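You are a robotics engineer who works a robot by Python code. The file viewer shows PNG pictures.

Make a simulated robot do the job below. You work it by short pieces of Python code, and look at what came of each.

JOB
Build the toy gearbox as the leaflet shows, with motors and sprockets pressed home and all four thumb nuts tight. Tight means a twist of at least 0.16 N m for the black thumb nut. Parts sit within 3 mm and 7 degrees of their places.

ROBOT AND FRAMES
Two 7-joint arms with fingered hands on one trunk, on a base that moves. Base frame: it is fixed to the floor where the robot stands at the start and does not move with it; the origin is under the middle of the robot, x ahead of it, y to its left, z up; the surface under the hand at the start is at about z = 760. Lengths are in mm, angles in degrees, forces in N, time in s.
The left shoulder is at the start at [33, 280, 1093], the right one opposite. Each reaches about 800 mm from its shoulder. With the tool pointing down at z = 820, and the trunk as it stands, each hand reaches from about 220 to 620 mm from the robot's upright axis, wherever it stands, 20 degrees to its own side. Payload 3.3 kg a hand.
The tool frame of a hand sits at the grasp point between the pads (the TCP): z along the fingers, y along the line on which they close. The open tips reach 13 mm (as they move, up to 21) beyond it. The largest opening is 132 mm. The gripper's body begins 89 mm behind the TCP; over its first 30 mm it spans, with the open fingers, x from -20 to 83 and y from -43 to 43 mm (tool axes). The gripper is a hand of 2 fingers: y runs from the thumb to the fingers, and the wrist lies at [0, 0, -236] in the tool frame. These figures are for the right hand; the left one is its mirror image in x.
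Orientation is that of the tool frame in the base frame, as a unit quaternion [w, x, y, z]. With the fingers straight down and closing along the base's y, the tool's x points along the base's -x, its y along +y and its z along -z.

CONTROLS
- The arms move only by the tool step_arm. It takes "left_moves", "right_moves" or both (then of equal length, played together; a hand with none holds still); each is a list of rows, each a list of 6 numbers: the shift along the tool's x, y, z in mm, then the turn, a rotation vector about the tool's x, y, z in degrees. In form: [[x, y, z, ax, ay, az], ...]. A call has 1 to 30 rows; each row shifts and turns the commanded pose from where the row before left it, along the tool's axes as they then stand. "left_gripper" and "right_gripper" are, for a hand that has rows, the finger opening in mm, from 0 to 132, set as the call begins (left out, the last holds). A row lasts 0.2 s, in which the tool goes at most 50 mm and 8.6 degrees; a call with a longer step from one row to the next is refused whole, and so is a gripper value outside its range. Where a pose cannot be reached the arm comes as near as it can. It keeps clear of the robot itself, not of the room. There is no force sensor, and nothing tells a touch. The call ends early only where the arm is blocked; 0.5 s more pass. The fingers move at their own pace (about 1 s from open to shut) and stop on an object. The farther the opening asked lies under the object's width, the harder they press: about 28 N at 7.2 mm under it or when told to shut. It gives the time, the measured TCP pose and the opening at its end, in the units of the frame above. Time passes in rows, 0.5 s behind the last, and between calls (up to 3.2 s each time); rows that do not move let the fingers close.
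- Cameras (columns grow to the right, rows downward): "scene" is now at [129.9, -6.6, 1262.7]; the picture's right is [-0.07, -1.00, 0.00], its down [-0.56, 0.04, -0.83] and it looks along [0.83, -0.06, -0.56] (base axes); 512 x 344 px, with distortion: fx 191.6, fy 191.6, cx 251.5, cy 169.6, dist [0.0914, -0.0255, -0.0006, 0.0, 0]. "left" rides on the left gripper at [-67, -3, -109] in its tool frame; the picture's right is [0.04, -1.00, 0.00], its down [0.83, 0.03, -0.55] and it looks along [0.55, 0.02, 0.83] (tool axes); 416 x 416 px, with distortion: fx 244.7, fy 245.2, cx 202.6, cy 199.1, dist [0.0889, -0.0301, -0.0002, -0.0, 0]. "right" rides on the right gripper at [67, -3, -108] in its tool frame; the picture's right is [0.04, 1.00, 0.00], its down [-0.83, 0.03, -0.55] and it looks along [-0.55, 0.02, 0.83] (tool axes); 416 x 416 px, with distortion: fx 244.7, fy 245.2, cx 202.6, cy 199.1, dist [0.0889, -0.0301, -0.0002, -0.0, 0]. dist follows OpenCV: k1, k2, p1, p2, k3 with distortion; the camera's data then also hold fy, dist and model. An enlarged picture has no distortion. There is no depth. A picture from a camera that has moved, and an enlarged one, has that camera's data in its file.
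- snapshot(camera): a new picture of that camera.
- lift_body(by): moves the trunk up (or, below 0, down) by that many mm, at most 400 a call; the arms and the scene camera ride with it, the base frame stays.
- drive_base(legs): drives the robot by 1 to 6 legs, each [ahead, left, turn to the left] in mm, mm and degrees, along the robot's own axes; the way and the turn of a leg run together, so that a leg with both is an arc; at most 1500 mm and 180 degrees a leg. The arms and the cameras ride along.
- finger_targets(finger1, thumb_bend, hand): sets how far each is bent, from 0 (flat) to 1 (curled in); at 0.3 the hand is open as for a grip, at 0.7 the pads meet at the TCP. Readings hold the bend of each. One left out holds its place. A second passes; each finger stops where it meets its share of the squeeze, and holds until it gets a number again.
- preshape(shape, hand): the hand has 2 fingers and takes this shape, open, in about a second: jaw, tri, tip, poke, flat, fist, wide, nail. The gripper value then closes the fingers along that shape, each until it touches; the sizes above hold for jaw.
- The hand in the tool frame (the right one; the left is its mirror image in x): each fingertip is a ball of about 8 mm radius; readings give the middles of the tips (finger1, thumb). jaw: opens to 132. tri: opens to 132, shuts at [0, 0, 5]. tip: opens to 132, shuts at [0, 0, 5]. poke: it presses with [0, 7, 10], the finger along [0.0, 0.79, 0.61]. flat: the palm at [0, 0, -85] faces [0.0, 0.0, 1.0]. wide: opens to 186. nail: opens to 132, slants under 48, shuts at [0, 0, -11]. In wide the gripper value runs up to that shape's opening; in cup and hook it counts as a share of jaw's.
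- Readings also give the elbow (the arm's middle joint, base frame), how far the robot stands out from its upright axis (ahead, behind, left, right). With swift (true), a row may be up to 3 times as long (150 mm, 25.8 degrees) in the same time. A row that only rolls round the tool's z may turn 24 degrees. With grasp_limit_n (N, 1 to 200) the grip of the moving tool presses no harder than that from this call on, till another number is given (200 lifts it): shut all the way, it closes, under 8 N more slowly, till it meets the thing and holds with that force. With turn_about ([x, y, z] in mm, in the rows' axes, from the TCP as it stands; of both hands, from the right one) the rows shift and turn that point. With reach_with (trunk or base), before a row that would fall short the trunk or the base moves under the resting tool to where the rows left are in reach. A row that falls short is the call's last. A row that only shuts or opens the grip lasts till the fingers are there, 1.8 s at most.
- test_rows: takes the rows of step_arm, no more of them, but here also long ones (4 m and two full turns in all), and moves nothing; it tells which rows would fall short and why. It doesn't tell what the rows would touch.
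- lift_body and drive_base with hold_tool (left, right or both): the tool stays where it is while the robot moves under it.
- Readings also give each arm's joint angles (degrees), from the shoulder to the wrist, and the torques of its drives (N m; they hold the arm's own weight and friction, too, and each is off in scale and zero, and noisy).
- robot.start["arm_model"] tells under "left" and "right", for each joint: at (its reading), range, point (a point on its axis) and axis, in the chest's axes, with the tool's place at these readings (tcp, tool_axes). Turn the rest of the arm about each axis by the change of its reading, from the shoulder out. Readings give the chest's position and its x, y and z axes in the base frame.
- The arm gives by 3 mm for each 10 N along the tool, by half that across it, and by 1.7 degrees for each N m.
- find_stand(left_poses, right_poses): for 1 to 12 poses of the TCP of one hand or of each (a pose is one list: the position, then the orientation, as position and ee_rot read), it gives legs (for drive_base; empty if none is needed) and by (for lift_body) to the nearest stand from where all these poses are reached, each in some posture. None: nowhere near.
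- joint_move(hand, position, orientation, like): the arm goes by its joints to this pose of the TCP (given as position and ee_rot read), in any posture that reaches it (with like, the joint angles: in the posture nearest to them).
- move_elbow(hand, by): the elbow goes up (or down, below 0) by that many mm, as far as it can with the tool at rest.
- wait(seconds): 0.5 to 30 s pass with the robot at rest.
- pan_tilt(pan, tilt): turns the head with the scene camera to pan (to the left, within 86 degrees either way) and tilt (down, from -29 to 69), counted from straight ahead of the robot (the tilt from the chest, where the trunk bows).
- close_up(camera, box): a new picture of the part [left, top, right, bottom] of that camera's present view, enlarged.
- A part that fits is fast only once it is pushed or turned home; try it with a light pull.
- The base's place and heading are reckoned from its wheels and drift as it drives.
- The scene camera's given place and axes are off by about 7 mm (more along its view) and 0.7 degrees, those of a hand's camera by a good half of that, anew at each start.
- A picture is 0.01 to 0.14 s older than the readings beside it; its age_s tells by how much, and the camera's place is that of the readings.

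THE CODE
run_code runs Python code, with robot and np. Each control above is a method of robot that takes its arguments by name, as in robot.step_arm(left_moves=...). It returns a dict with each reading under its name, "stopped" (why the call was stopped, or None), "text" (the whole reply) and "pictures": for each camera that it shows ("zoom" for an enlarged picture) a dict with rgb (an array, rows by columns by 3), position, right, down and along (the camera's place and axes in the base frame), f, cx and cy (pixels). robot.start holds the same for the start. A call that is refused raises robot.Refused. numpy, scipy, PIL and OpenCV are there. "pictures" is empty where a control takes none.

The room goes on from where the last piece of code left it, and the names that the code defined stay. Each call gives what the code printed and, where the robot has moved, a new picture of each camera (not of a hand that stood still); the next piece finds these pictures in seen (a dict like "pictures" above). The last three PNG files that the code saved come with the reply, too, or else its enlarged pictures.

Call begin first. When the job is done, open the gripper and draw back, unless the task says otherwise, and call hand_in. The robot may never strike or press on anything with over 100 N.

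Request:
begin()

```text
The code runs in /workdir/runs/start0.
clock: 0.0
left_position: [367.6, 182.2, 1009.5]
left_ee_rot: [-0.001, 0.001, 1.0, 0.0]
left_grip_width: 132.0
left_shape: jaw
left_bend: [0.3, 0.3]
left_fingertips: [[-0.1, 73.9, 4.6], [-0.4, -74.5, 4.8]]
left_joint angles: [141.0, 19.7, -107.0, 99.7, -83.7, 43.4, -104.3]
left_joint torques: [12.98, -0.34, 3.57, -4.42, 0.02, 0.12, -0.03]
left_elbow: [232.0, 351.2, 1295.2]
right_position: [361.7, -190.8, 947.5]
right_ee_rot: [-0.001, 0.0, 1.0, 0.001]
right_grip_width: 131.9
right_shape: jaw
right_bend: [0.3, 0.3]
right_fingertips: [[-0.2, 74.6, 4.9], [0.1, -73.5, 4.9]]
right_joint angles: [129.4, 24.5, -101.2, 108.7, -83.7, 31.8, 82.7]
right_joint torques: [11.17, -0.8, 4.58, -0.44, 0.0, -0.12, 0.19]
right_elbow: [260.7, -375.4, 1248.9]
trunk travel left (down, up): [-375.0, 386.0]
robot x, y, heading: [1.0, 2.4, 0.1]
stands out: [458.0, 280.0, 415.0, 436.0]
chest position: [18.0, 0.1, 1093.0]
chest axes: [[0.9977, 0.0, -0.0673], [0.0, 1.0, 0.0001], [0.0673, -0.0001, 0.9977]]
head pan, tilt: [-3.9, 34.0]
at 0 s; pictures: scene, right, left
```

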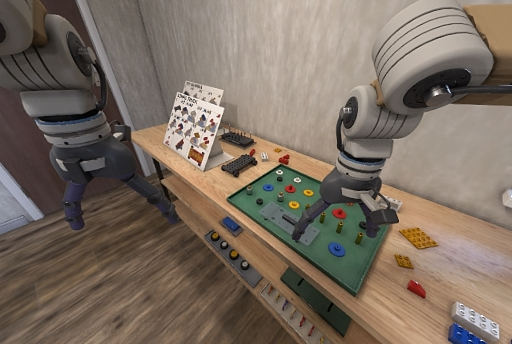

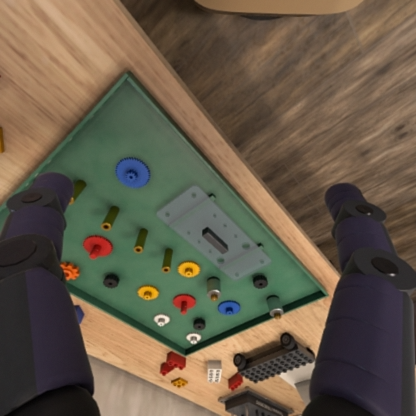

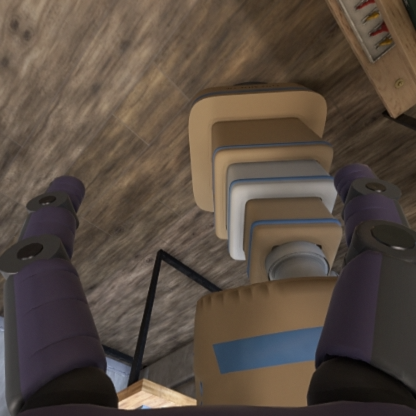

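```python
print(robot.start.keys())
print(robot.start['arm_model'])
for k,p in robot.start['pictures'].items():
    print(k,{a:b for a,b in p.items() if a!='rgb'})
r=robot.close_up(camera='scene',box=[150,70,250,180])
print(r['text'])
r=robot.close_up(camera='scene',box=[220,150,400,300])
r=robot.close_up(camera='right',box=[50,130,310,390])
```

```text
dict_keys(['stopped', 'text', 'clock', 'left_position', 'left_ee_rot', 'left_grip_width', 'left_shape', 'left_bend', 'left_fingertips', 'left_joint angles', 'left_joint torques', 'left_elbow', 'right_position', 'right_ee_rot', 'right_grip_width', 'right_shape', 'right_bend', 'right_fingertips', 'right_joint angles', 'right_joint torques', 'right_elbow', 'trunk travel left (down, up)', 'robot x, y, heading', 'stands out', 'chest position', 'chest axes', 'head pan, tilt', 'pictures', 'arm_model'])
{'left': {'at': [140.97, 19.69, -107.02, 99.73, -83.69, 43.38, -104.31], 'range': [[-66.0, 170.0], [-23.0, 147.0], [-147.0, 147.0], [2.0, 144.0], [-84.0, 84.0], [-115.0, 115.0], [-172.0, 172.0]], 'point': [[15.7, 214.3, 0.7], [15.7, 280.3, 0.7], [67.3, 309.8, 64.8], [199.7, 353.0, 216.3], [282.4, 171.1, 225.7], [333.0, 183.1, 177.7], [336.9, 183.1, 122.9]], 'axis': [[0.0, -1.0, 0.0001], [-0.7793, 0.0001, 0.6267], [-0.5901, -0.3369, -0.7337], [0.6834, 0.2755, -0.6761], [-0.6542, -0.1799, -0.7346], [-0.2469, 0.9689, -0.0173], [-0.0703, 0.0, 0.9975]], 'slides': [False, False, False, False, False, False, False], 'tcp': [349.6, 183.1, -58.0], 'tool_axes': [[-0.9975, -0.0003, -0.0703], [-0.0003, 1.0, 0.0], [0.0703, 0.0, -0.9975]]}, 'right': {'at': [129.43, 24.5, -101.18, 108.66, -83.67, 31.85, 82.75], 'range': [[-66.0, 170.0], [-23.0, 147.0], [-147.0, 147.0], [2.0, 144.0], [-84.0, 84.0], [-115.0, 115.0], [-172.0, 172.0]], 'point': [[15.7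, -214.0, 0.8], [15.7, -280.1, 0.8], [76.9, -316.3, 51.5], [232.1, -375.6, 173.0], [292.5, -184.9, 173.4], [333.6, -189.6, 116.1], [337.5, -189.7, 61.2]], 'axis': [[0.0, -1.0, 0.0001], [0.638, -0.0001, -0.77], [0.7007, -0.4146, 0.5806], [-0.564, 0.1765, 0.8067], [0.8036, -0.1072, 0.5854], [0.1265, 0.9919, 0.0081], [0.0699, -0.0008, -0.9976]], 'slides': [False, False, False, False, False, False, False], 'tcp': [350.2, -189.8, -119.7], 'tool_axes': [[-0.9976, 0.0005, -0.0699], [0.0005, 1.0, -0.0007], [0.0699, -0.0008, -0.9976]]}}
scene {'position': array([ 129.9,   -6.6, 1262.7]), 'right': array([-6.780e-02, -9.977e-01,  2.000e-04]), 'down': array([-0.5609,  0.038 , -0.827 ]), 'along': array([ 0.8251, -0.0562, -0.5622]), 'f': 191.6, 'cx': 251.5, 'cy': 169.6, 'fy': 191.6, 'dist': array([ 0.0914, -0.0255, -0.0006,  0.    ,  0.    ]), 'model': 'radial', 'age_s': 0.04}
right {'position': array([ 295.1, -193.4, 1055.1]), 'right': array([-4.150e-02,  9.992e-01,  4.000e-04]), 'down': array([0.8332, 0.0344, 0.5519]), 'along': array([ 0.5514,  0.0232, -0.834 ]), 'f': 244.7, 'cx': 202.6, 'cy': 199.1, 'fy': 245.2, 'dist': array([ 0.0889, -0.0301, -0.0002, -0.    ,  0.    ]), 'model': 'radial', 'age_s': 0.018}
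left {'position': array([ 433.5,  181.3, 1117.9]), 'right': array([-0.0397, -0.9992, -0.0024]), 'down': array([-0.8316,  0.0317,  0.5545]), 'along': array([-0.554 ,  0.024 , -0.8322]), 'f': 244.7, 'cx': 202.6, 'cy': 199.1, 'fy': 245.2, 'dist': array([ 0.0889, -0.0301, -0.0002, -0.    ,  0.    ]), 'model': 'radial', 'age_s': 0.032}
3.21 times; it has an f, cx and cy of its own
at 0 s; pictures: 002_zoom.png, 003_zoom.png, 004_zoom.png
```

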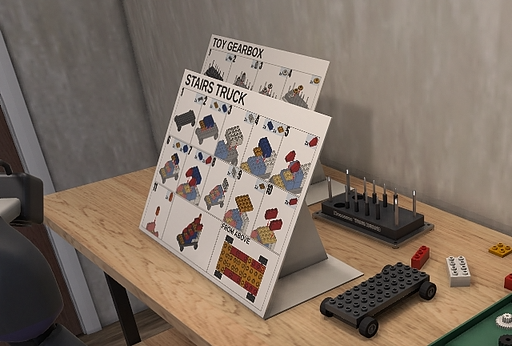

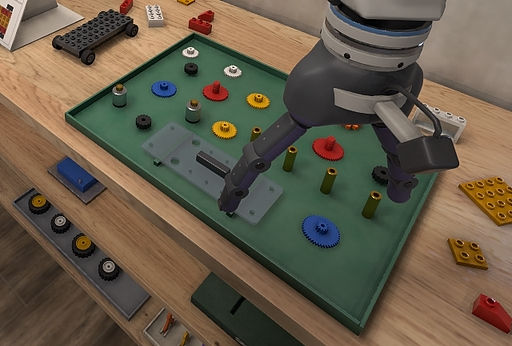

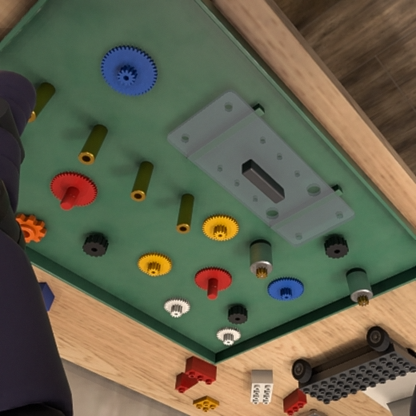

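```python
import cv2, math
from PIL import Image
from scipy.spatial.transform import Rotation as Rot
np.set_printoptions(precision=2,suppress=True,linewidth=150)
def ray(p,u,v):
    f=p['f']; fy=p.get('fy',f)
    K=np.array([[f,0,p['cx']],[0,fy,p['cy']],[0,0,1.]])
    d=p.get('dist',None)
    if d is not None:
        xy=cv2.undistortPointsIter(np.array([[[u,v]]],float),K,np.array(d,float),None,None,(3,100,1e-9))[0,0] if hasattr(cv2,'undistortPointsIter') else cv2.undistortPoints(np.array([[[u,v]]],float),K,np.array(d,float))[0,0]
    else: xy=((u-p['cx'])/f,(v-p['cy'])/fy)
    r=np.array(p['along'])+xy[0]*np.array(p['right'])+xy[1]*np.array(p['down'])
    return np.array(p['position'],float), r/np.linalg.norm(r)
def onz(p,u,v,z):
    o,r=ray(p,u,v); return o+r*(z-o[2])/r[2]
def proj(p,X):
    X=np.array(X,float); d=X-np.array(p['position']); 
    x=d@np.array(p['right']); y=d@np.array(p['down']); z=d@np.array(p['along'])
    x=x/z;y=y/z
    ds=p.get('dist',None)
    if ds is not None:
        r2=x*x+y*y; k=1+ds[0]*r2+ds[1]*r2*r2+ds[4]*r2**3
        x,y=x*k+2*ds[2]*x*y+ds[3]*(r2+2*x*x), y*k+ds[2]*(r2+2*y*y)+2*ds[3]*x*y
    return np.stack([p['f']*x+p['cx'],p.get('fy',p['f'])*y+p['cy']],-1)
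def tri(obs):
    A=np.zeros((3,3));b=np.zeros(3)
    rs=[ray(*o) for o in obs]
    for o,r in rs:
        M=np.eye(3)-np.outer(r,r);A+=M;b+=M@o
    X=np.linalg.solve(A,b)
    return X,[round(float(np.linalg.norm(np.cross(X-o,r))),2) for o,r in rs]
S=robot.start['pictures']
s=S['scene'];rr=S['right']
print('blue',tri([(s,336.5,249),(rr,133,173)]))
print('tray c',tri([(s,356,296),(rr,128,71)]))
print('tray c',tri([(s,226,199),(rr,327,295)]))
for n,(u,v) in dict(a=(128,138),b=(160,163),c=(345,312),d=(167,123),e=(500,217),leafl=(163,143),leafr=(203,171),base=(237,141),chassis=(238,165)).items(): print(n,onz(s,u,v,760))
r=robot.pan_tilt(pan=-50,tilt=35)
a=robot.snapshot(camera='scene')['pictures']['scene']
r=robot.pan_tilt(pan=50,tilt=35)
b=robot.snapshot(camera='scene')['pictures']['scene']
Image.fromarray(a['rgb']).resize((1024,688),Image.LANCZOS).save('a.png')
Image.fromarray(b['rgb']).resize((1024,688),Image.LANCZOS).save('b.png')
r=robot.pan_tilt(pan=0,tilt=35)
print(r['text'])
```

```text
blue (array([ 472.85, -291.03,  722.49]), [0.64, 0.64])
tray c (array([ 335.72, -271.16,  747.86]), [3.1, 3.1])
tray c (array([680.87,  51.75, 763.67]), [6.12, 6.12])
a [1246.91  647.07  760.  ]
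b [953.65 379.15 760.  ]
c [ 303.88 -222.39  760.  ]
d [1489.01  496.52  760.  ]
e [ 540.66 -839.5   760.  ]
leafl [1171.75  430.11  760.  ]
leafr [871.24 166.07 760.  ]
base [1175.91    8.79  760.  ]
chassis [911.55   5.59 760.  ]
clock: 5.3
left_position: [367.9, 182.2, 1009.4]
left_ee_rot: [-0.001, 0.001, 1.0, 0.0]
left_grip_width: 132.0
left_shape: jaw
left_bend: [0.3, 0.3]
left_fingertips: [[-0.1, 73.9, 4.6], [-0.4, -74.5, 4.8]]
left_joint angles: [140.9, 19.6, -107.1, 99.5, -83.7, 43.4, -104.5]
left_joint torques: [12.94, -0.31, 3.58, -4.47, 0.03, 0.1, -0.03]
left_elbow: [234.4, 349.4, 1297.4]
right_position: [362.0, -190.9, 947.2]
right_ee_rot: [-0.001, 0.0, 1.0, 0.001]
right_grip_width: 131.9
right_shape: jaw
right_bend: [0.3, 0.3]
right_fingertips: [[-0.2, 74.6, 4.9], [0.1, -73.5, 4.9]]
right_joint angles: [129.4, 24.5, -101.2, 108.5, -83.7, 31.9, 82.6]
right_joint torques: [11.66, -0.82, 4.67, -0.63, -0.04, -0.14, 0.17]
right_elbow: [260.7, -375.4, 1248.9]
trunk travel left (down, up): [-375.0, 386.0]
robot x, y, heading: [1.0, 2.4, 0.1]
stands out: [458.0, 280.0, 415.0, 435.0]
chest position: [18.1, 0.1, 1093.0]
chest axes: [[0.9977, 0.0, -0.0673], [0.0, 1.0, 0.0001], [0.0673, -0.0001, 0.9977]]
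head pan, tilt: [0.0, 35.0]
at 5 s; pictures: scene, a.png, b.png
```

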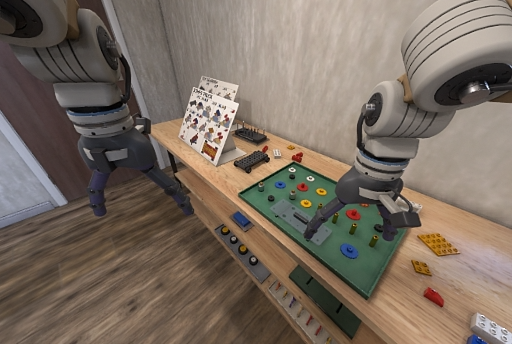

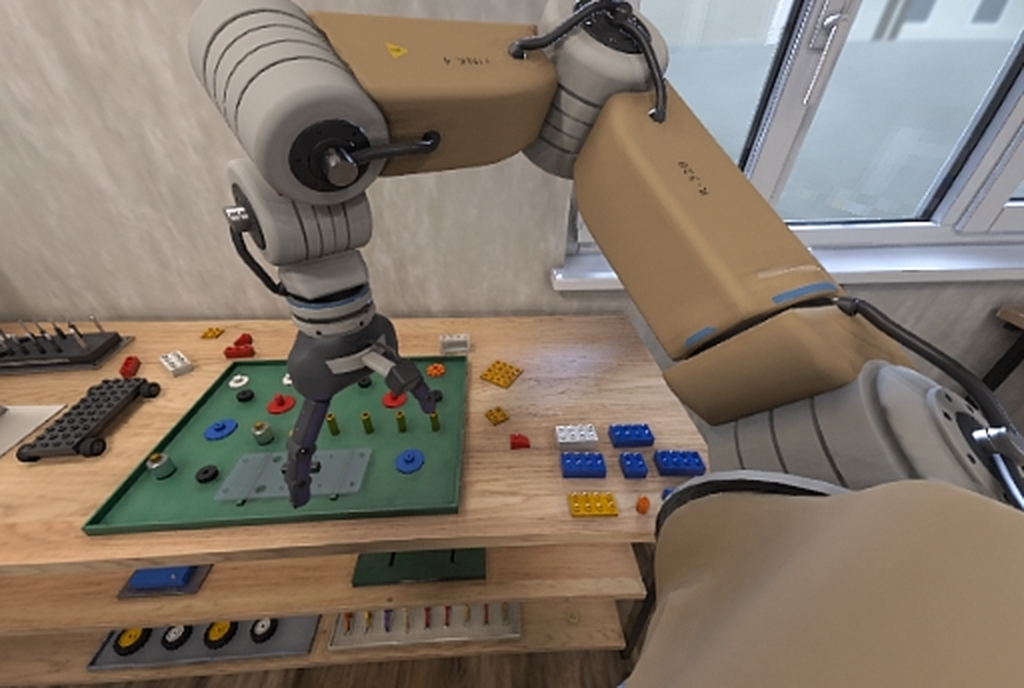

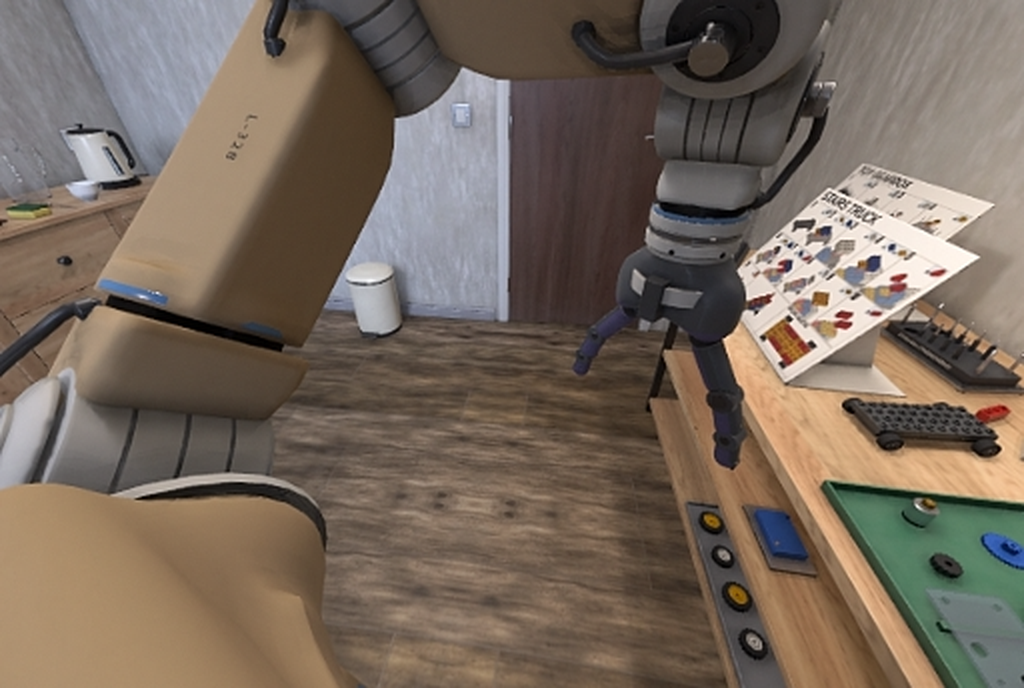

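```python
r=robot.drive_base(legs=[[-70,75,0],[0,0,-47]])
print(r['stopped'],r['robot x, y, heading'])
r=robot.drive_base(legs=[[0,600,0]])
print(r['text'])
```

```text
None [-74.4, 74.7, -47.9]
clock: 12.1
left_position: [748.1, 334.0, 1009.3]
left_ee_rot: [0.0, 0.396, 0.918, 0.001]
left_grip_width: 132.0
left_shape: jaw
left_bend: [0.3, 0.3]
left_fingertips: [[-0.1, 73.9, 4.6], [-0.4, -74.5, 4.8]]
left_joint angles: [140.9, 19.6, -107.1, 99.5, -83.7, 43.4, -104.5]
left_joint torques: [13.0, 0.18, 3.44, -4.08, -0.01, 0.02, -0.06]
left_elbow: [780.9, 549.3, 1295.3]
right_position: [473.4, 80.8, 948.1]
right_ee_rot: [-0.001, 0.397, 0.918, 0.0]
right_grip_width: 131.9
right_shape: jaw
right_bend: [0.3, 0.3]
right_fingertips: [[-0.2, 74.6, 4.9], [0.1, -73.5, 4.9]]
right_joint angles: [129.4, 24.5, -101.3, 108.5, -83.7, 31.9, 82.6]
right_joint torques: [11.65, -1.34, 4.75, -1.25, 0.0, -0.12, 0.16]
right_elbow: [269.2, 29.6, 1251.0]
trunk travel left (down, up): [-375.0, 386.0]
robot x, y, heading: [365.1, 473.5, -46.7]
stands out: [458.0, 297.0, 414.0, 436.0]
chest position: [374.6, 462.3, 1093.0]
chest axes: [[0.6842, -0.7262, -0.0673], [0.7279, 0.6857, 0.0009], [0.0455, -0.0496, 0.9977]]
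head pan, tilt: [0.0, 35.0]
at 12 s; pictures: scene, right, left
```

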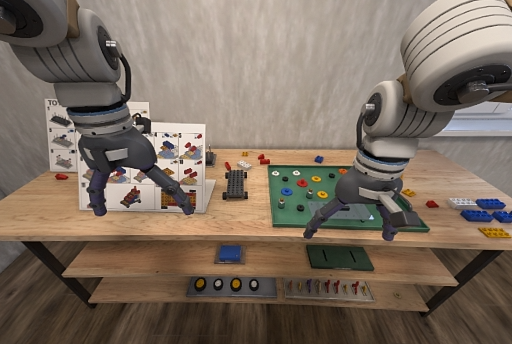

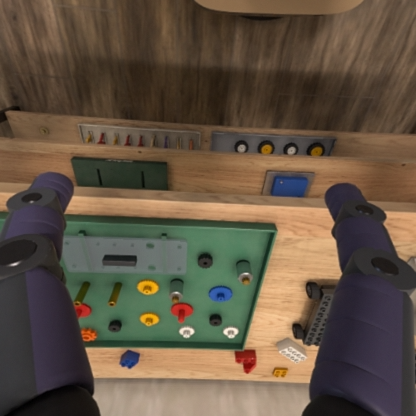

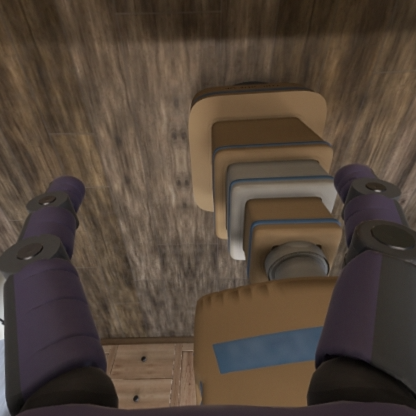

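```python
r=robot.lift_body(by=300)
print(r['stopped'],r['left_position'],r['right_position'],r['chest position'],r['chest axes'])
r=robot.drive_base(legs=[[100,400,0]])
r=robot.pan_tilt(pan=0,tilt=45)
print(r['text'])
```

```text
None [747.9, 332.9, 1308.0] [474.2, 80.9, 1246.5] [367.6, 471.2, 1391.4] [[0.6855, -0.728, -0.0048], [0.728, 0.6855, 0.0001], [0.0033, -0.0036, 1.0]]
clock: 20.1
left_position: [1109.5, 535.2, 1308.9]
left_ee_rot: [0.0, 0.396, 0.918, 0.0]
left_grip_width: 132.0
left_shape: jaw
left_bend: [0.3, 0.3]
left_fingertips: [[-0.1, 73.9, 4.6], [-0.4, -74.5, 4.8]]
left_joint angles: [136.9, 18.0, -108.9, 95.5, -84.0, 43.5, -107.7]
left_joint torques: [13.44, -0.13, 3.61, -4.32, 0.01, 0.1, -0.03]
left_elbow: [1127.3, 751.8, 1591.6]
right_position: [834.9, 282.0, 1248.1]
right_ee_rot: [-0.001, 0.396, 0.918, 0.0]
right_grip_width: 131.9
right_shape: jaw
right_bend: [0.3, 0.3]
right_fingertips: [[-0.2, 74.6, 4.9], [0.1, -73.5, 4.9]]
right_joint angles: [125.5, 23.3, -102.6, 104.5, -84.1, 31.7, 79.2]
right_joint torques: [12.08, -0.67, 4.6, -0.24, -0.01, -0.2, 0.17]
right_elbow: [626.2, 242.3, 1553.3]
trunk travel left (down, up): [-674.0, 87.0]
robot x, y, heading: [720.9, 679.6, -46.7]
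stands out: [458.0, 283.0, 410.0, 430.0]
chest position: [727.3, 672.7, 1391.1]
chest axes: [[0.6863, -0.7273, -0.0048], [0.7273, 0.6863, 0.0001], [0.0032, -0.0036, 1.0]]
head pan, tilt: [0.0, 45.1]
at 20 s; pictures: scene, right, left
```

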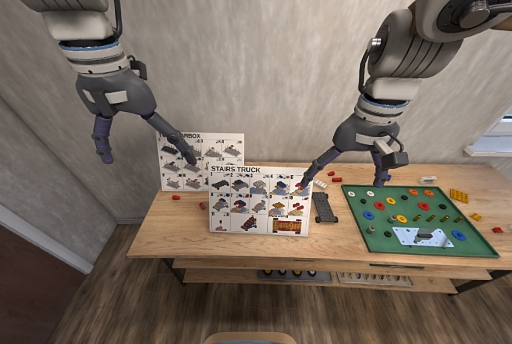

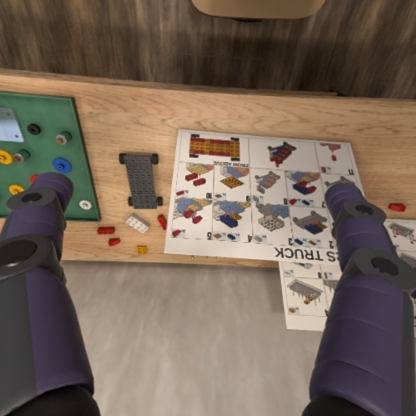

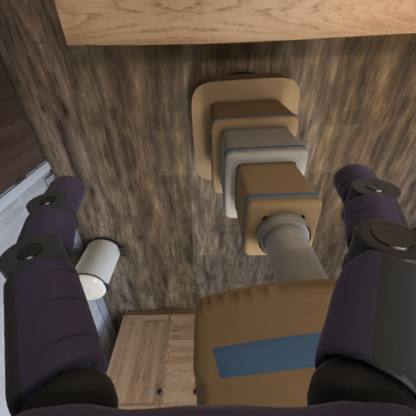

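```python
s1=seen['scene']; r1=seen['right']
r=robot.drive_base(legs=[[60,330,0]])
r=robot.pan_tilt(pan=0,tilt=45)
print(r['stopped'],r['robot x, y, heading'])
s2=robot.snapshot(camera='scene')['pictures']['scene']
Image.fromarray(s2['rgb']).resize((1024,688),Image.LANCZOS).save('a.png')
```

```text
None [1009.1, 854.6, -46.7]
at 24 s; pictures: scene, right, left, a.png
```

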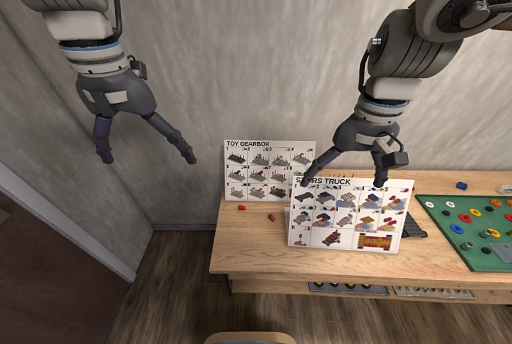

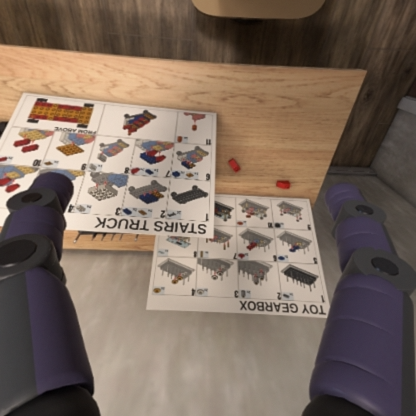

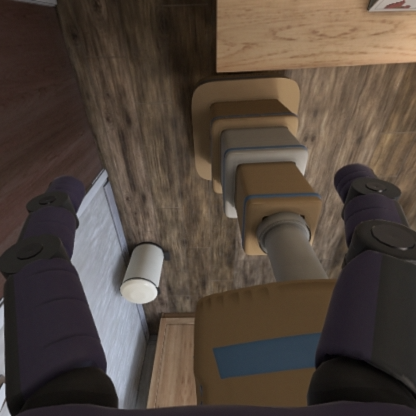

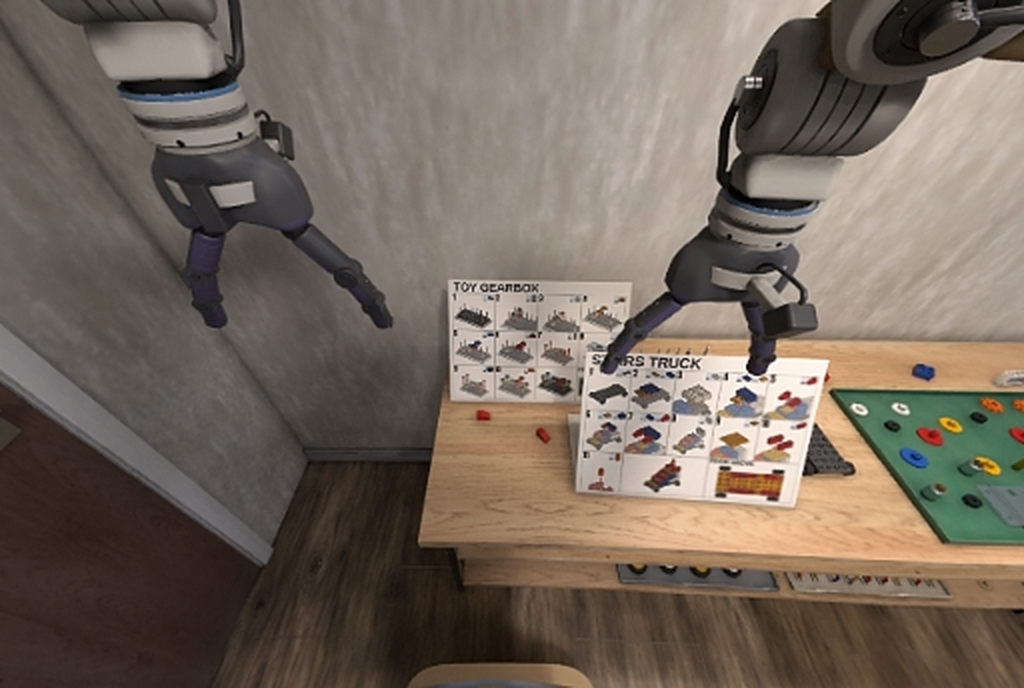

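```python
r2=seen['right']
e1=onz(s2,209.5,271,755); e2=onz(s2,450,295,755)
print(e1,e2,np.degrees(np.arctan2(*(e1-e2)[[1,0]])))
e1=onz(r2,367,69,755); e2=onz(r2,5,46,755)
print(e1,e2,np.degrees(np.arctan2(*(e1-e2)[[1,0]])))
H0=-47.5
RW=Rot.from_euler('z',H0,degrees=True).as_matrix()
def W(p): return np.array(p,float)@RW
def B(p): return RW@np.array(p,float)
def T(obs):
    X,e=tri(obs); return W(X),e
print('robot',W([1009.1,854.6,0]))
print('truck TL',T([(s2,293.5,176),(r2,214,238.5),(s1,208.5,165)]))
print('truck BL',T([(s2,288,245.5),(r2,217,113),(s1,209.5,231.5)]))
print('truck TR',T([(s2,414.5,180),(r1,164,252)]))
print('truck BR',T([(s2,397,254),(r2,24,92),(r1,178,128),(s1,307,236)]))
print('gear TL',T([(s2,224,140),(r2,327,318)]))
print('gear TR',T([(s2,316,141.5),(r2,146.5,309)]))
print('gear BL',T([(s2,225,200),(r2,309,198)]))
print('table FL',T([(s2,209.5,271),(r2,367,69)]))
print(W(r['right_position']),W(r['left_position']))
```

```text
[1362.76  709.33  755.  ] [721.13 187.44 755.  ] 39.124158009940814
[1362.41  708.81  755.  ] [814.82 204.15 755.  ] 42.664056705477066
robot [  51.66 1321.35    0.  ]
truck TL (array([ 651.53, 1171.79, 1012.11]), [2.87, 8.57, 5.89])
truck BL (array([ 496.38, 1178.19,  754.23]), [0.52, 4.09, 4.51])
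truck TR (array([ 643.72,  744.9 , 1008.31]), [3.8, 3.8])
truck BR (array([482.09, 753.78, 753.02]), [4.73, 8.37, 3.24, 7.0])
gear TL (array([ 895.31, 1461.99, 1002.67]), [8.27, 8.27])
gear TR (array([ 867.76, 1037.76, 1016.65]), [8.02, 8.02])
gear BL (array([ 727.28, 1465.84,  746.26]), [2.11, 2.11])
table FL (array([ 398.02, 1484.17,  753.69]), [0.09, 0.09])
[ 415.6  1136.65 1247.1 ] [ 413.48 1509.42 1308.1 ]
at 24 s; pictures: none, as the robot has not moved
```

```python
ST={'r':r}
def upd(r):
    ST['r']=r
    if r.get('stopped'): print('STOPPED:',r['stopped'])
    return r
def q2R(q): return Rot.from_quat([q[1],q[2],q[3],q[0]]).as_matrix()
def R2q(R):
    q=Rot.from_matrix(R).as_quat(); return [float(q[3]),float(q[0]),float(q[1]),float(q[2])]
def pose(h):
    r=ST['r']; return W(r[h+'_position']), RW.T@q2R(r[h+'_ee_rot'])
RD=np.array([[-1,0,0],[0,1,0],[0,0,-1.]])
def Rz(a): return Rot.from_euler('z',a,degrees=True).as_matrix()
def Ry(a): return Rot.from_euler('y',a,degrees=True).as_matrix()
def Rx(a): return Rot.from_euler('x',a,degrees=True).as_matrix()
def down(yaw=0,pitch=0,roll=0): return Rz(yaw)@Ry(-pitch)@Rx(roll)@RD   # pitch>0: fingers lean away from the camera side (right hand)
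def mkrows(p0,R0,p1,R1,step=30,astep=7):
    rv=Rot.from_matrix(R0.T@R1).as_rotvec(degrees=True)
    n=int(max(1,np.ceil(np.linalg.norm(p1-p0)/step),np.ceil(np.linalg.norm(rv)/astep)))
    rows=[];R=R0.copy();dR=Rot.from_rotvec(rv/n,degrees=True).as_matrix()
    for i in range(n):
        rows.append([float(x) for x in list(R.T@(p1-p0)/n)+list(rv/n)]);R=R@dR
    return rows
def show(h='right'):
    p,R=pose(h); r=ST['r']
    e=Rot.from_matrix(R@RD.T).as_euler('ZYX',degrees=True)
    print(h,'p',p,'yaw,pitch,roll',np.array([e[0],-e[1],e[2]]),'w',r[h+'_grip_width'],'j',r[h+'_joint angles'],'elb',W(r[h+'_elbow']).round(),'t',r['clock'])
def goto(h,p,R=None,step=30,astep=7,grip=None,**kw):
    p0,R0=pose(h)
    if R is None: R=R0
    rows=mkrows(p0,R0,np.array(p,float),R,step,astep)
    for i in range(0,len(rows),30):
        a={h+'_moves':rows[i:i+30]}
        if grip is not None: a[h+'_gripper']=grip
        r=upd(robot.step_arm(**a,**kw))
        if r['stopped']: break
    return r
def test(h,p,R):
    p0,R0=pose(h)
    rows=mkrows(p0,R0,np.array(p,float),R,45,8)[:30]
    return robot.test_rows(**{h+'_moves':rows})['text']
def save(p,name,scale=2,rot=False):
    im=Image.fromarray(p['rgb'] if isinstance(p,dict) else p)
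    if rot: im=im.rotate(180)
    im.resize((int(im.width*scale),int(im.height*scale)),Image.LANCZOS).save(name)
show('right');show('left')
print(test('right',[650,1270,1100],down(0,10)))
```

```text
right p [ 415.6  1136.65 1247.1 ] yaw,pitch,roll [ 0.83 -0.11 -0.05] w 131.9 j [125.5, 23.3, -102.6, 104.5, -84.1, 31.7, 79.2] elb [ 307.  953. 1548.] t 23.8
left p [ 413.48 1509.42 1308.1 ] yaw,pitch,roll [ 0.83 -0.11 -0.05] w 132.0 j [136.9, 18.0, -108.9, 95.5, -84.0, 43.5, -107.7] elb [ 267. 1668. 1597.] t 23.8
right hand would fall short: row 6, 7 (row 6: the arm would meet the robot's body; short by 32.0 mm and 1.0 degrees; no clear posture reaches the last pose from here; it does with the base 100.0 mm ahead and 0.0 to the left; it does with the tool turned by [-2.0, -30.0, 4.0] degrees about the base axes; with reach_with the robot looks for a place from which the rows are in reach)
right fingertips at the last pose, as now bent (base frame): [[1430.0, 429.0, 1097.0], [1320.0, 330.0, 1097.0]]
at 24 s; pictures: scene
```

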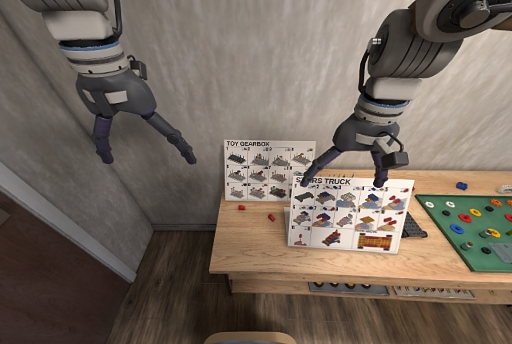

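```python
l2=robot.snapshot(camera='left')['pictures']['left']
print(T([(s2,250,332),(l2,247,77),(r2,258,17)]))
print(T([(s2,209.5,271),(r2,367,69),(l2,218,72)]))
r=upd(robot.drive_base(legs=[[0,100,0]]))
print(W(list(r['robot x, y, heading'][:2])+[0]),r['robot x, y, heading'])
print(test('right',[620,1270,1130],down(0,10)))
```

```text
(array([ 297.3 , 1328.36,  207.62]), [11.66, 17.17, 6.76])
(array([ 397.8 , 1478.33,  762.88]), [4.76, 0.72, 5.38])
[  48.42 1424.82    0.  ] [1083.2, 926.9, -46.6]
every row is in reach
right fingertips at the last pose, as now bent (base frame): [[1409.0, 449.0, 1126.0], [1300.0, 349.0, 1126.0]]
at 25 s; pictures: scene, right, left
```

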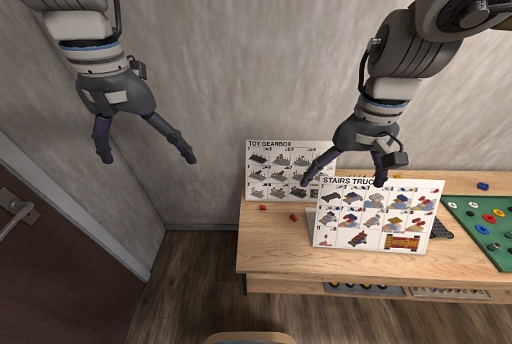

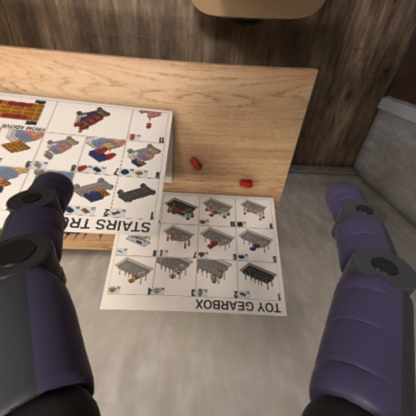

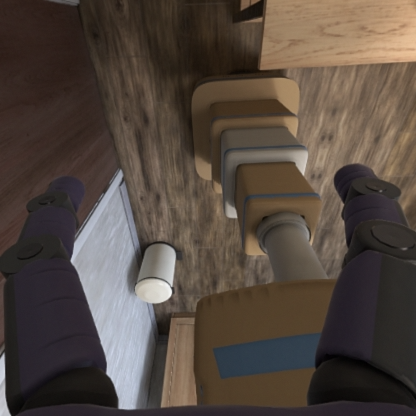

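```python
print(W(onz(s2,153,229,0)),W(onz(s2,137,280,0)))
goto('right',[640,1280,1110],down(0,8));show()
c=robot.snapshot(camera='right')['pictures']['right']
save(c,'a.png',2,True)
```

```text
[ 959.28 2171.93    0.  ] [ 580.31 2132.54    0.  ]
right p [ 610.87 1276.19 1126.8 ] yaw,pitch,roll [-0.07  7.12  0.63] w 131.9 j [104.6, -9.3, -142.5, 37.5, -55.9, 45.3, 58.9] elb [ 352. 1205. 1440.] t 28.3
at 28 s; pictures: scene, right, a.png
```

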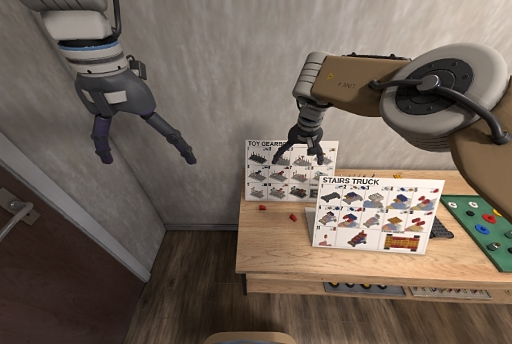

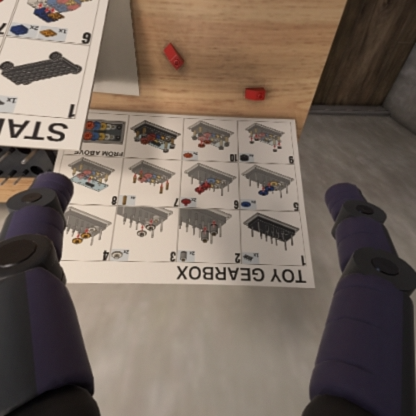

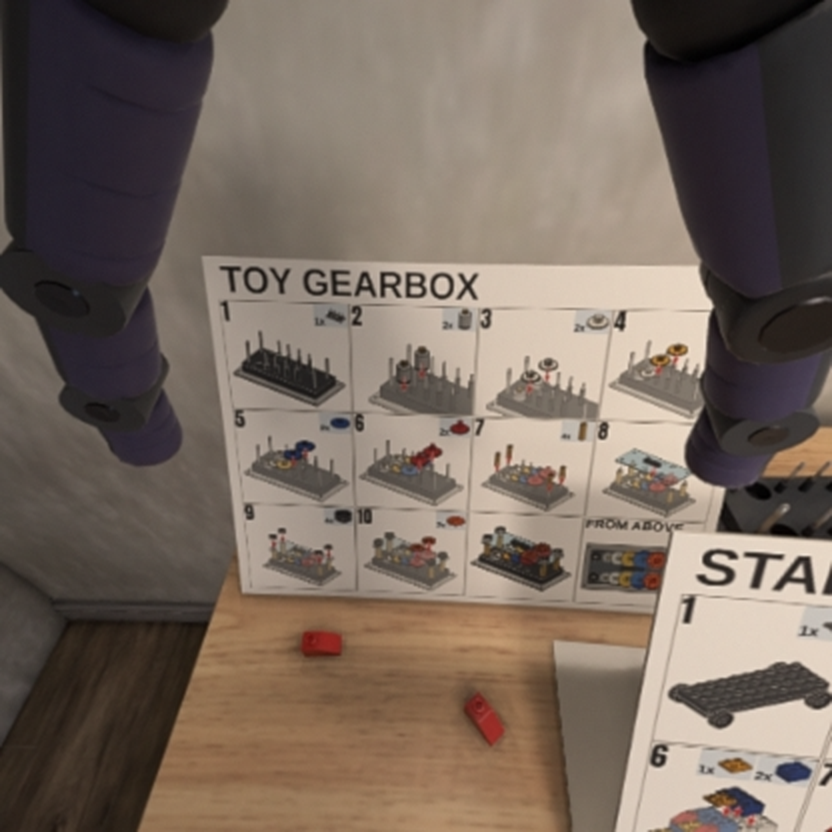

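```python
def zoom(cam,box):
    return robot.close_up(camera=cam,box=[float(b) for b in box])['pictures']['zoom']
def zc(cam,u,v,s):
    return zoom(cam,[u-s/2,v-s/2,u+s/2,v+s/2])
cs=[(271,238),(208,236),(148,234),(92,232),(268,187),(210,185),(151,183),(93,181),(267,141),(211,140),(156,138),(100,137)]
ims=[zc('right',u,v,70)['rgb'][::-1,::-1] for u,v in cs]
for i in range(3):
    save(np.vstack([np.hstack(ims[4*i:4*i+2]),np.hstack(ims[4*i+2:4*i+4])]),f'p{i}.png',1.4)
```

```text
at 28 s; pictures: p0.png, p1.png, p2.png
```

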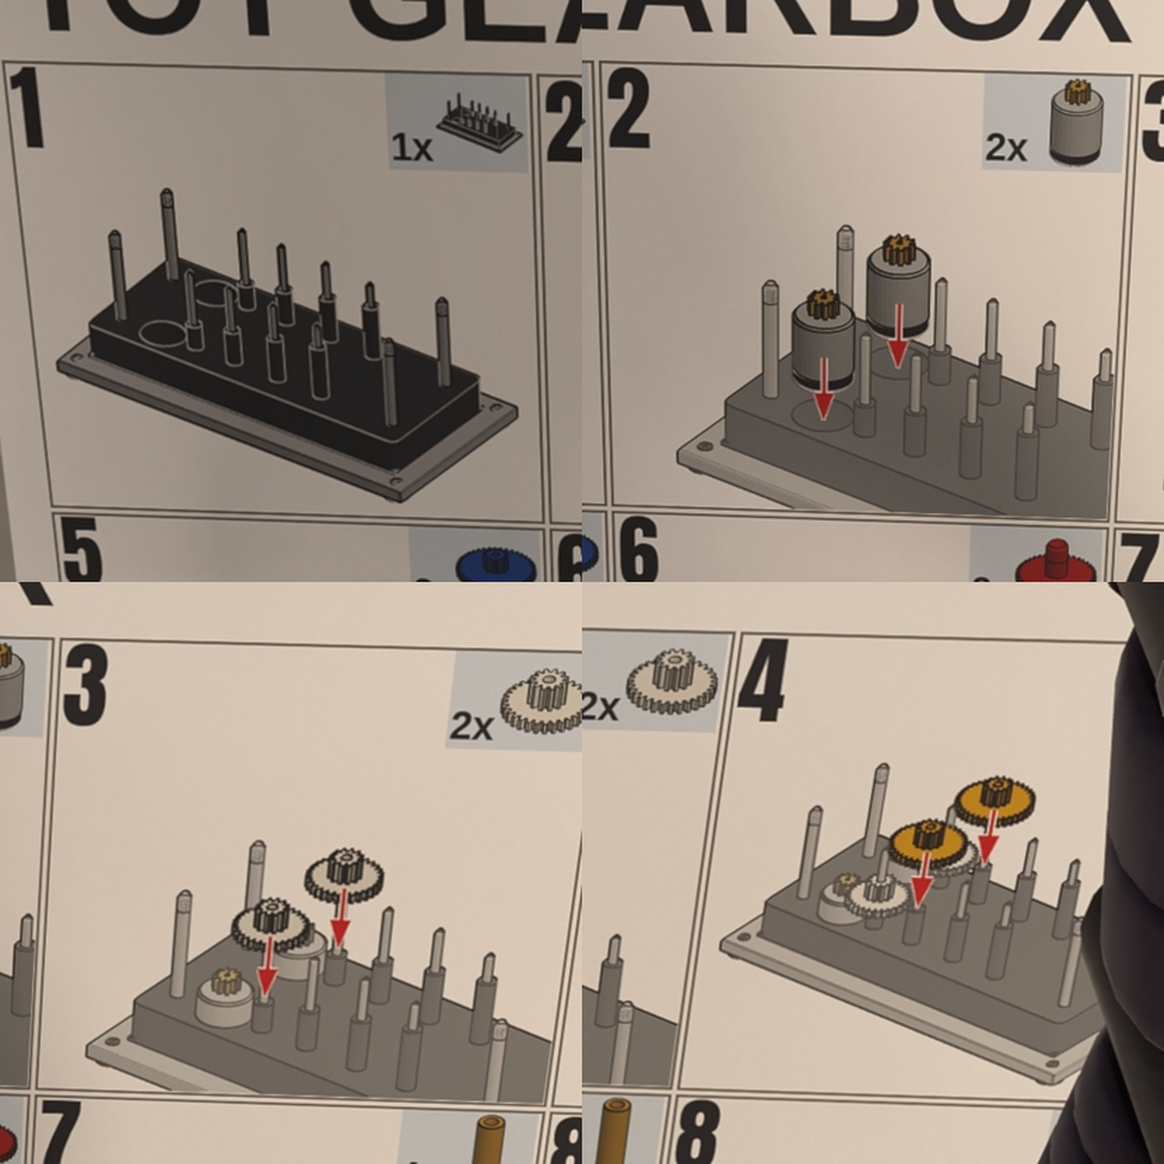

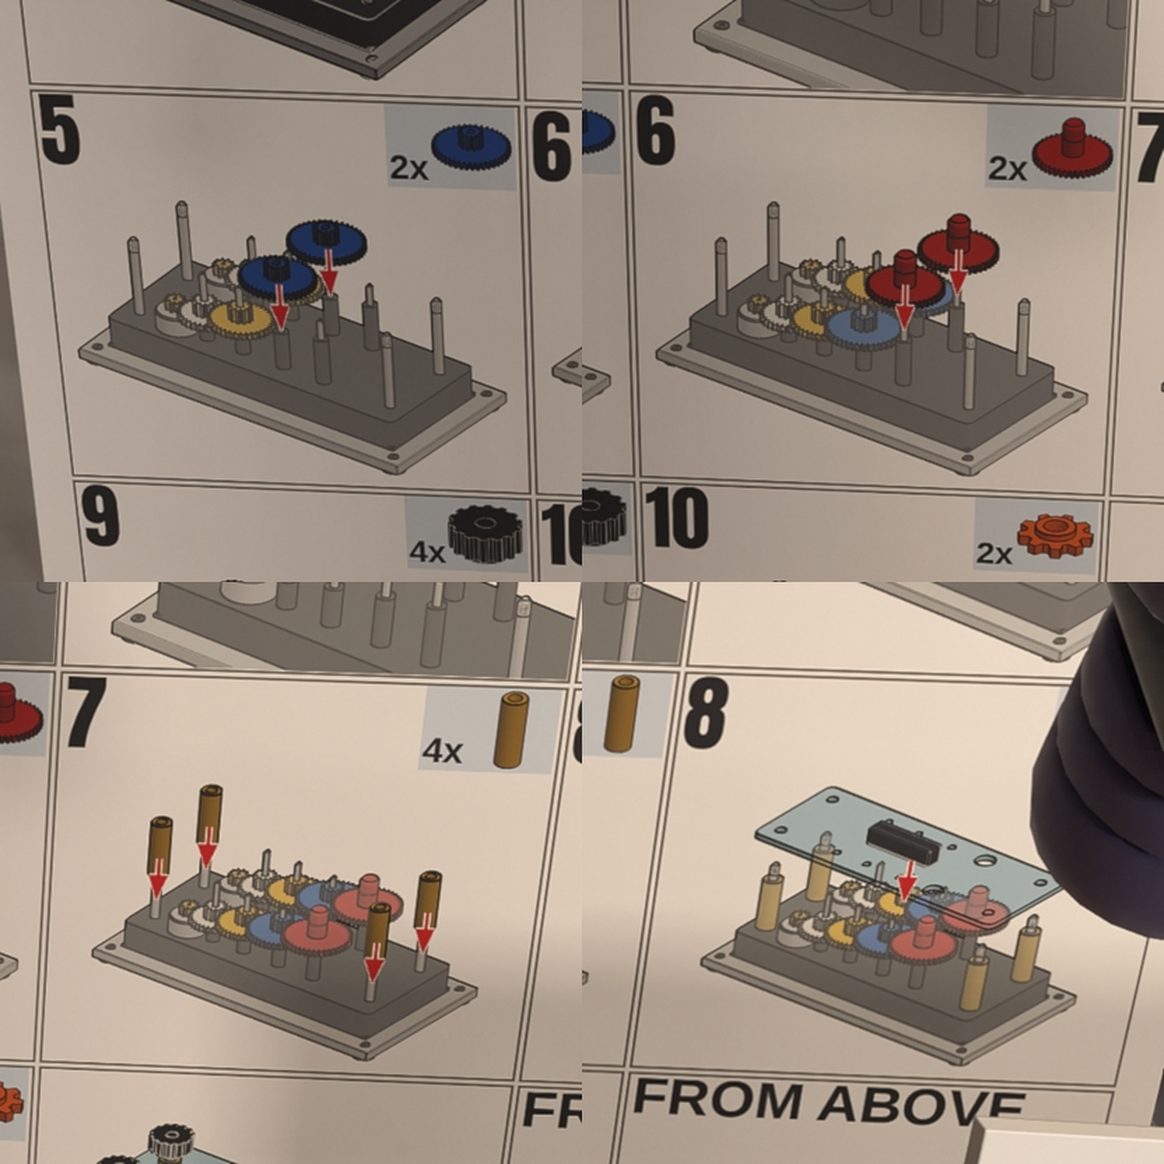

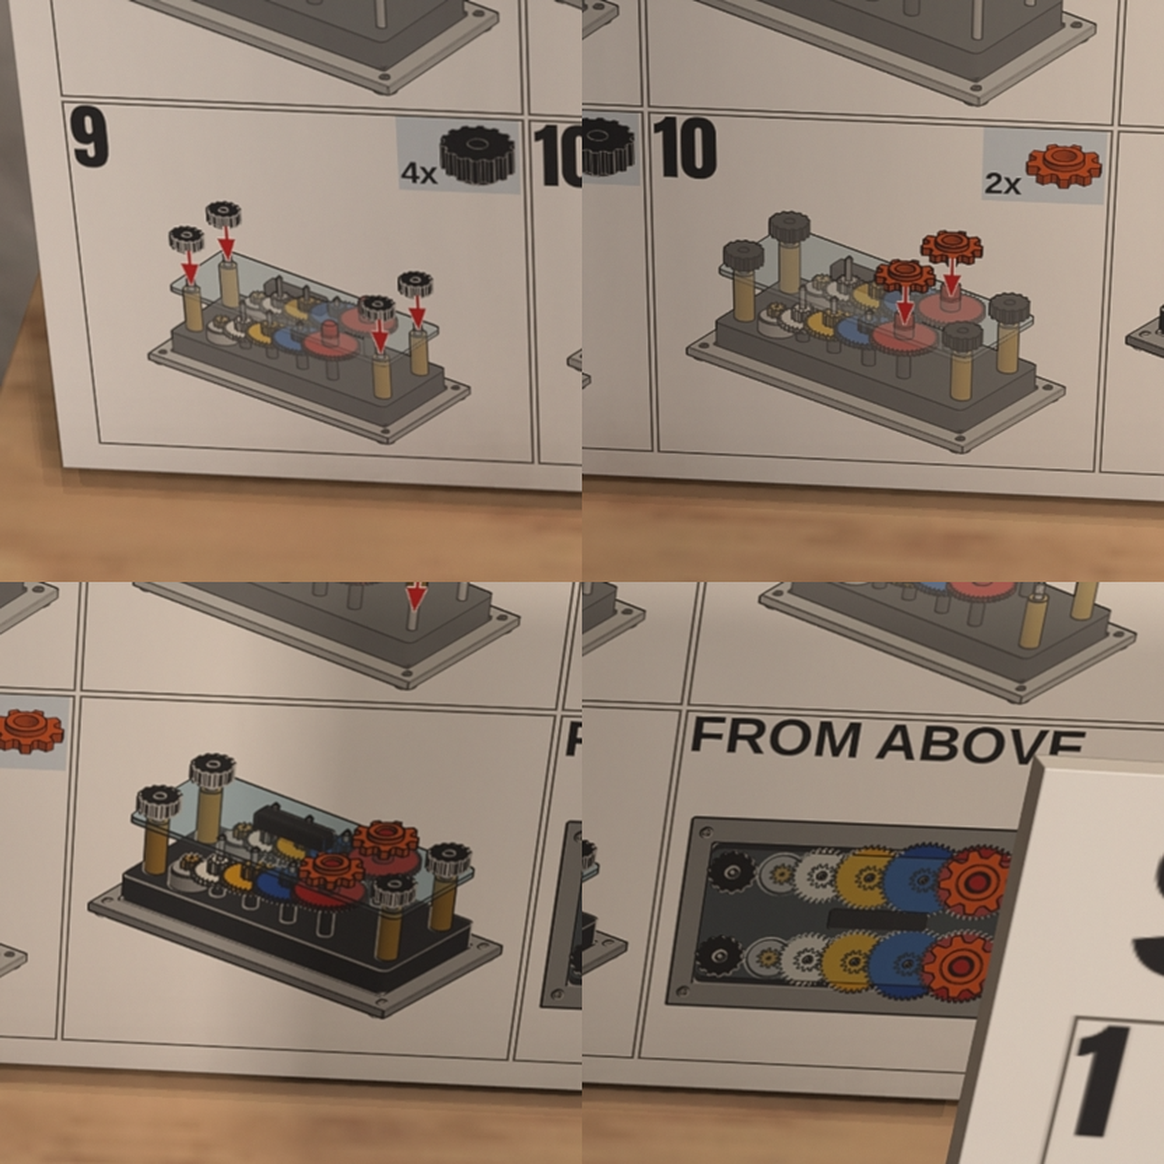

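```python
import time
goto('right',[600,1250,1160],down(0,0));show()
def rob():
    r=ST['r']; x=r['robot x, y, heading']; return W([x[0],x[1],0])[:2],x[2]-H0
r=upd(robot.drive_base(legs=[[50,-130,0]]));print(rob());show()
save(zc('right',208,170,200),'a.png',2,True)
r=upd(robot.drive_base(legs=[[0,-240,0]]));print(rob());show()
save(zc('right',208,170,200),'b.png',2,True)
```

```text
right p [ 606.61 1268.43 1134.7 ] yaw,pitch,roll [-0.11  5.05  0.48] w 131.9 j [103.3, -10.7, -144.7, 31.8, -59.4, 50.7, 54.1] elb [ 352. 1217. 1439.] t 28.8
(array([  97.78, 1289.67]), 0.8999999999999986)
right p [ 659.5  1138.17 1133.1 ] yaw,pitch,roll [-0.11  5.05  0.48] w 131.9 j [103.2, -10.9, -145.3, 31.5, -59.1, 51.2, 54.4] elb [ 402. 1086. 1438.] t 30.6
(array([  98.56, 1051.32]), 0.6000000000000014)
right p [ 663.08  895.77 1134.4 ] yaw,pitch,roll [-0.11  5.05  0.48] w 131.9 j [103.2, -10.9, -145.2, 31.5, -59.1, 51.1, 54.3] elb [ 407.  846. 1436.] t 32.8
at 33 s; pictures: scene, right, left, a.png, b.png
```

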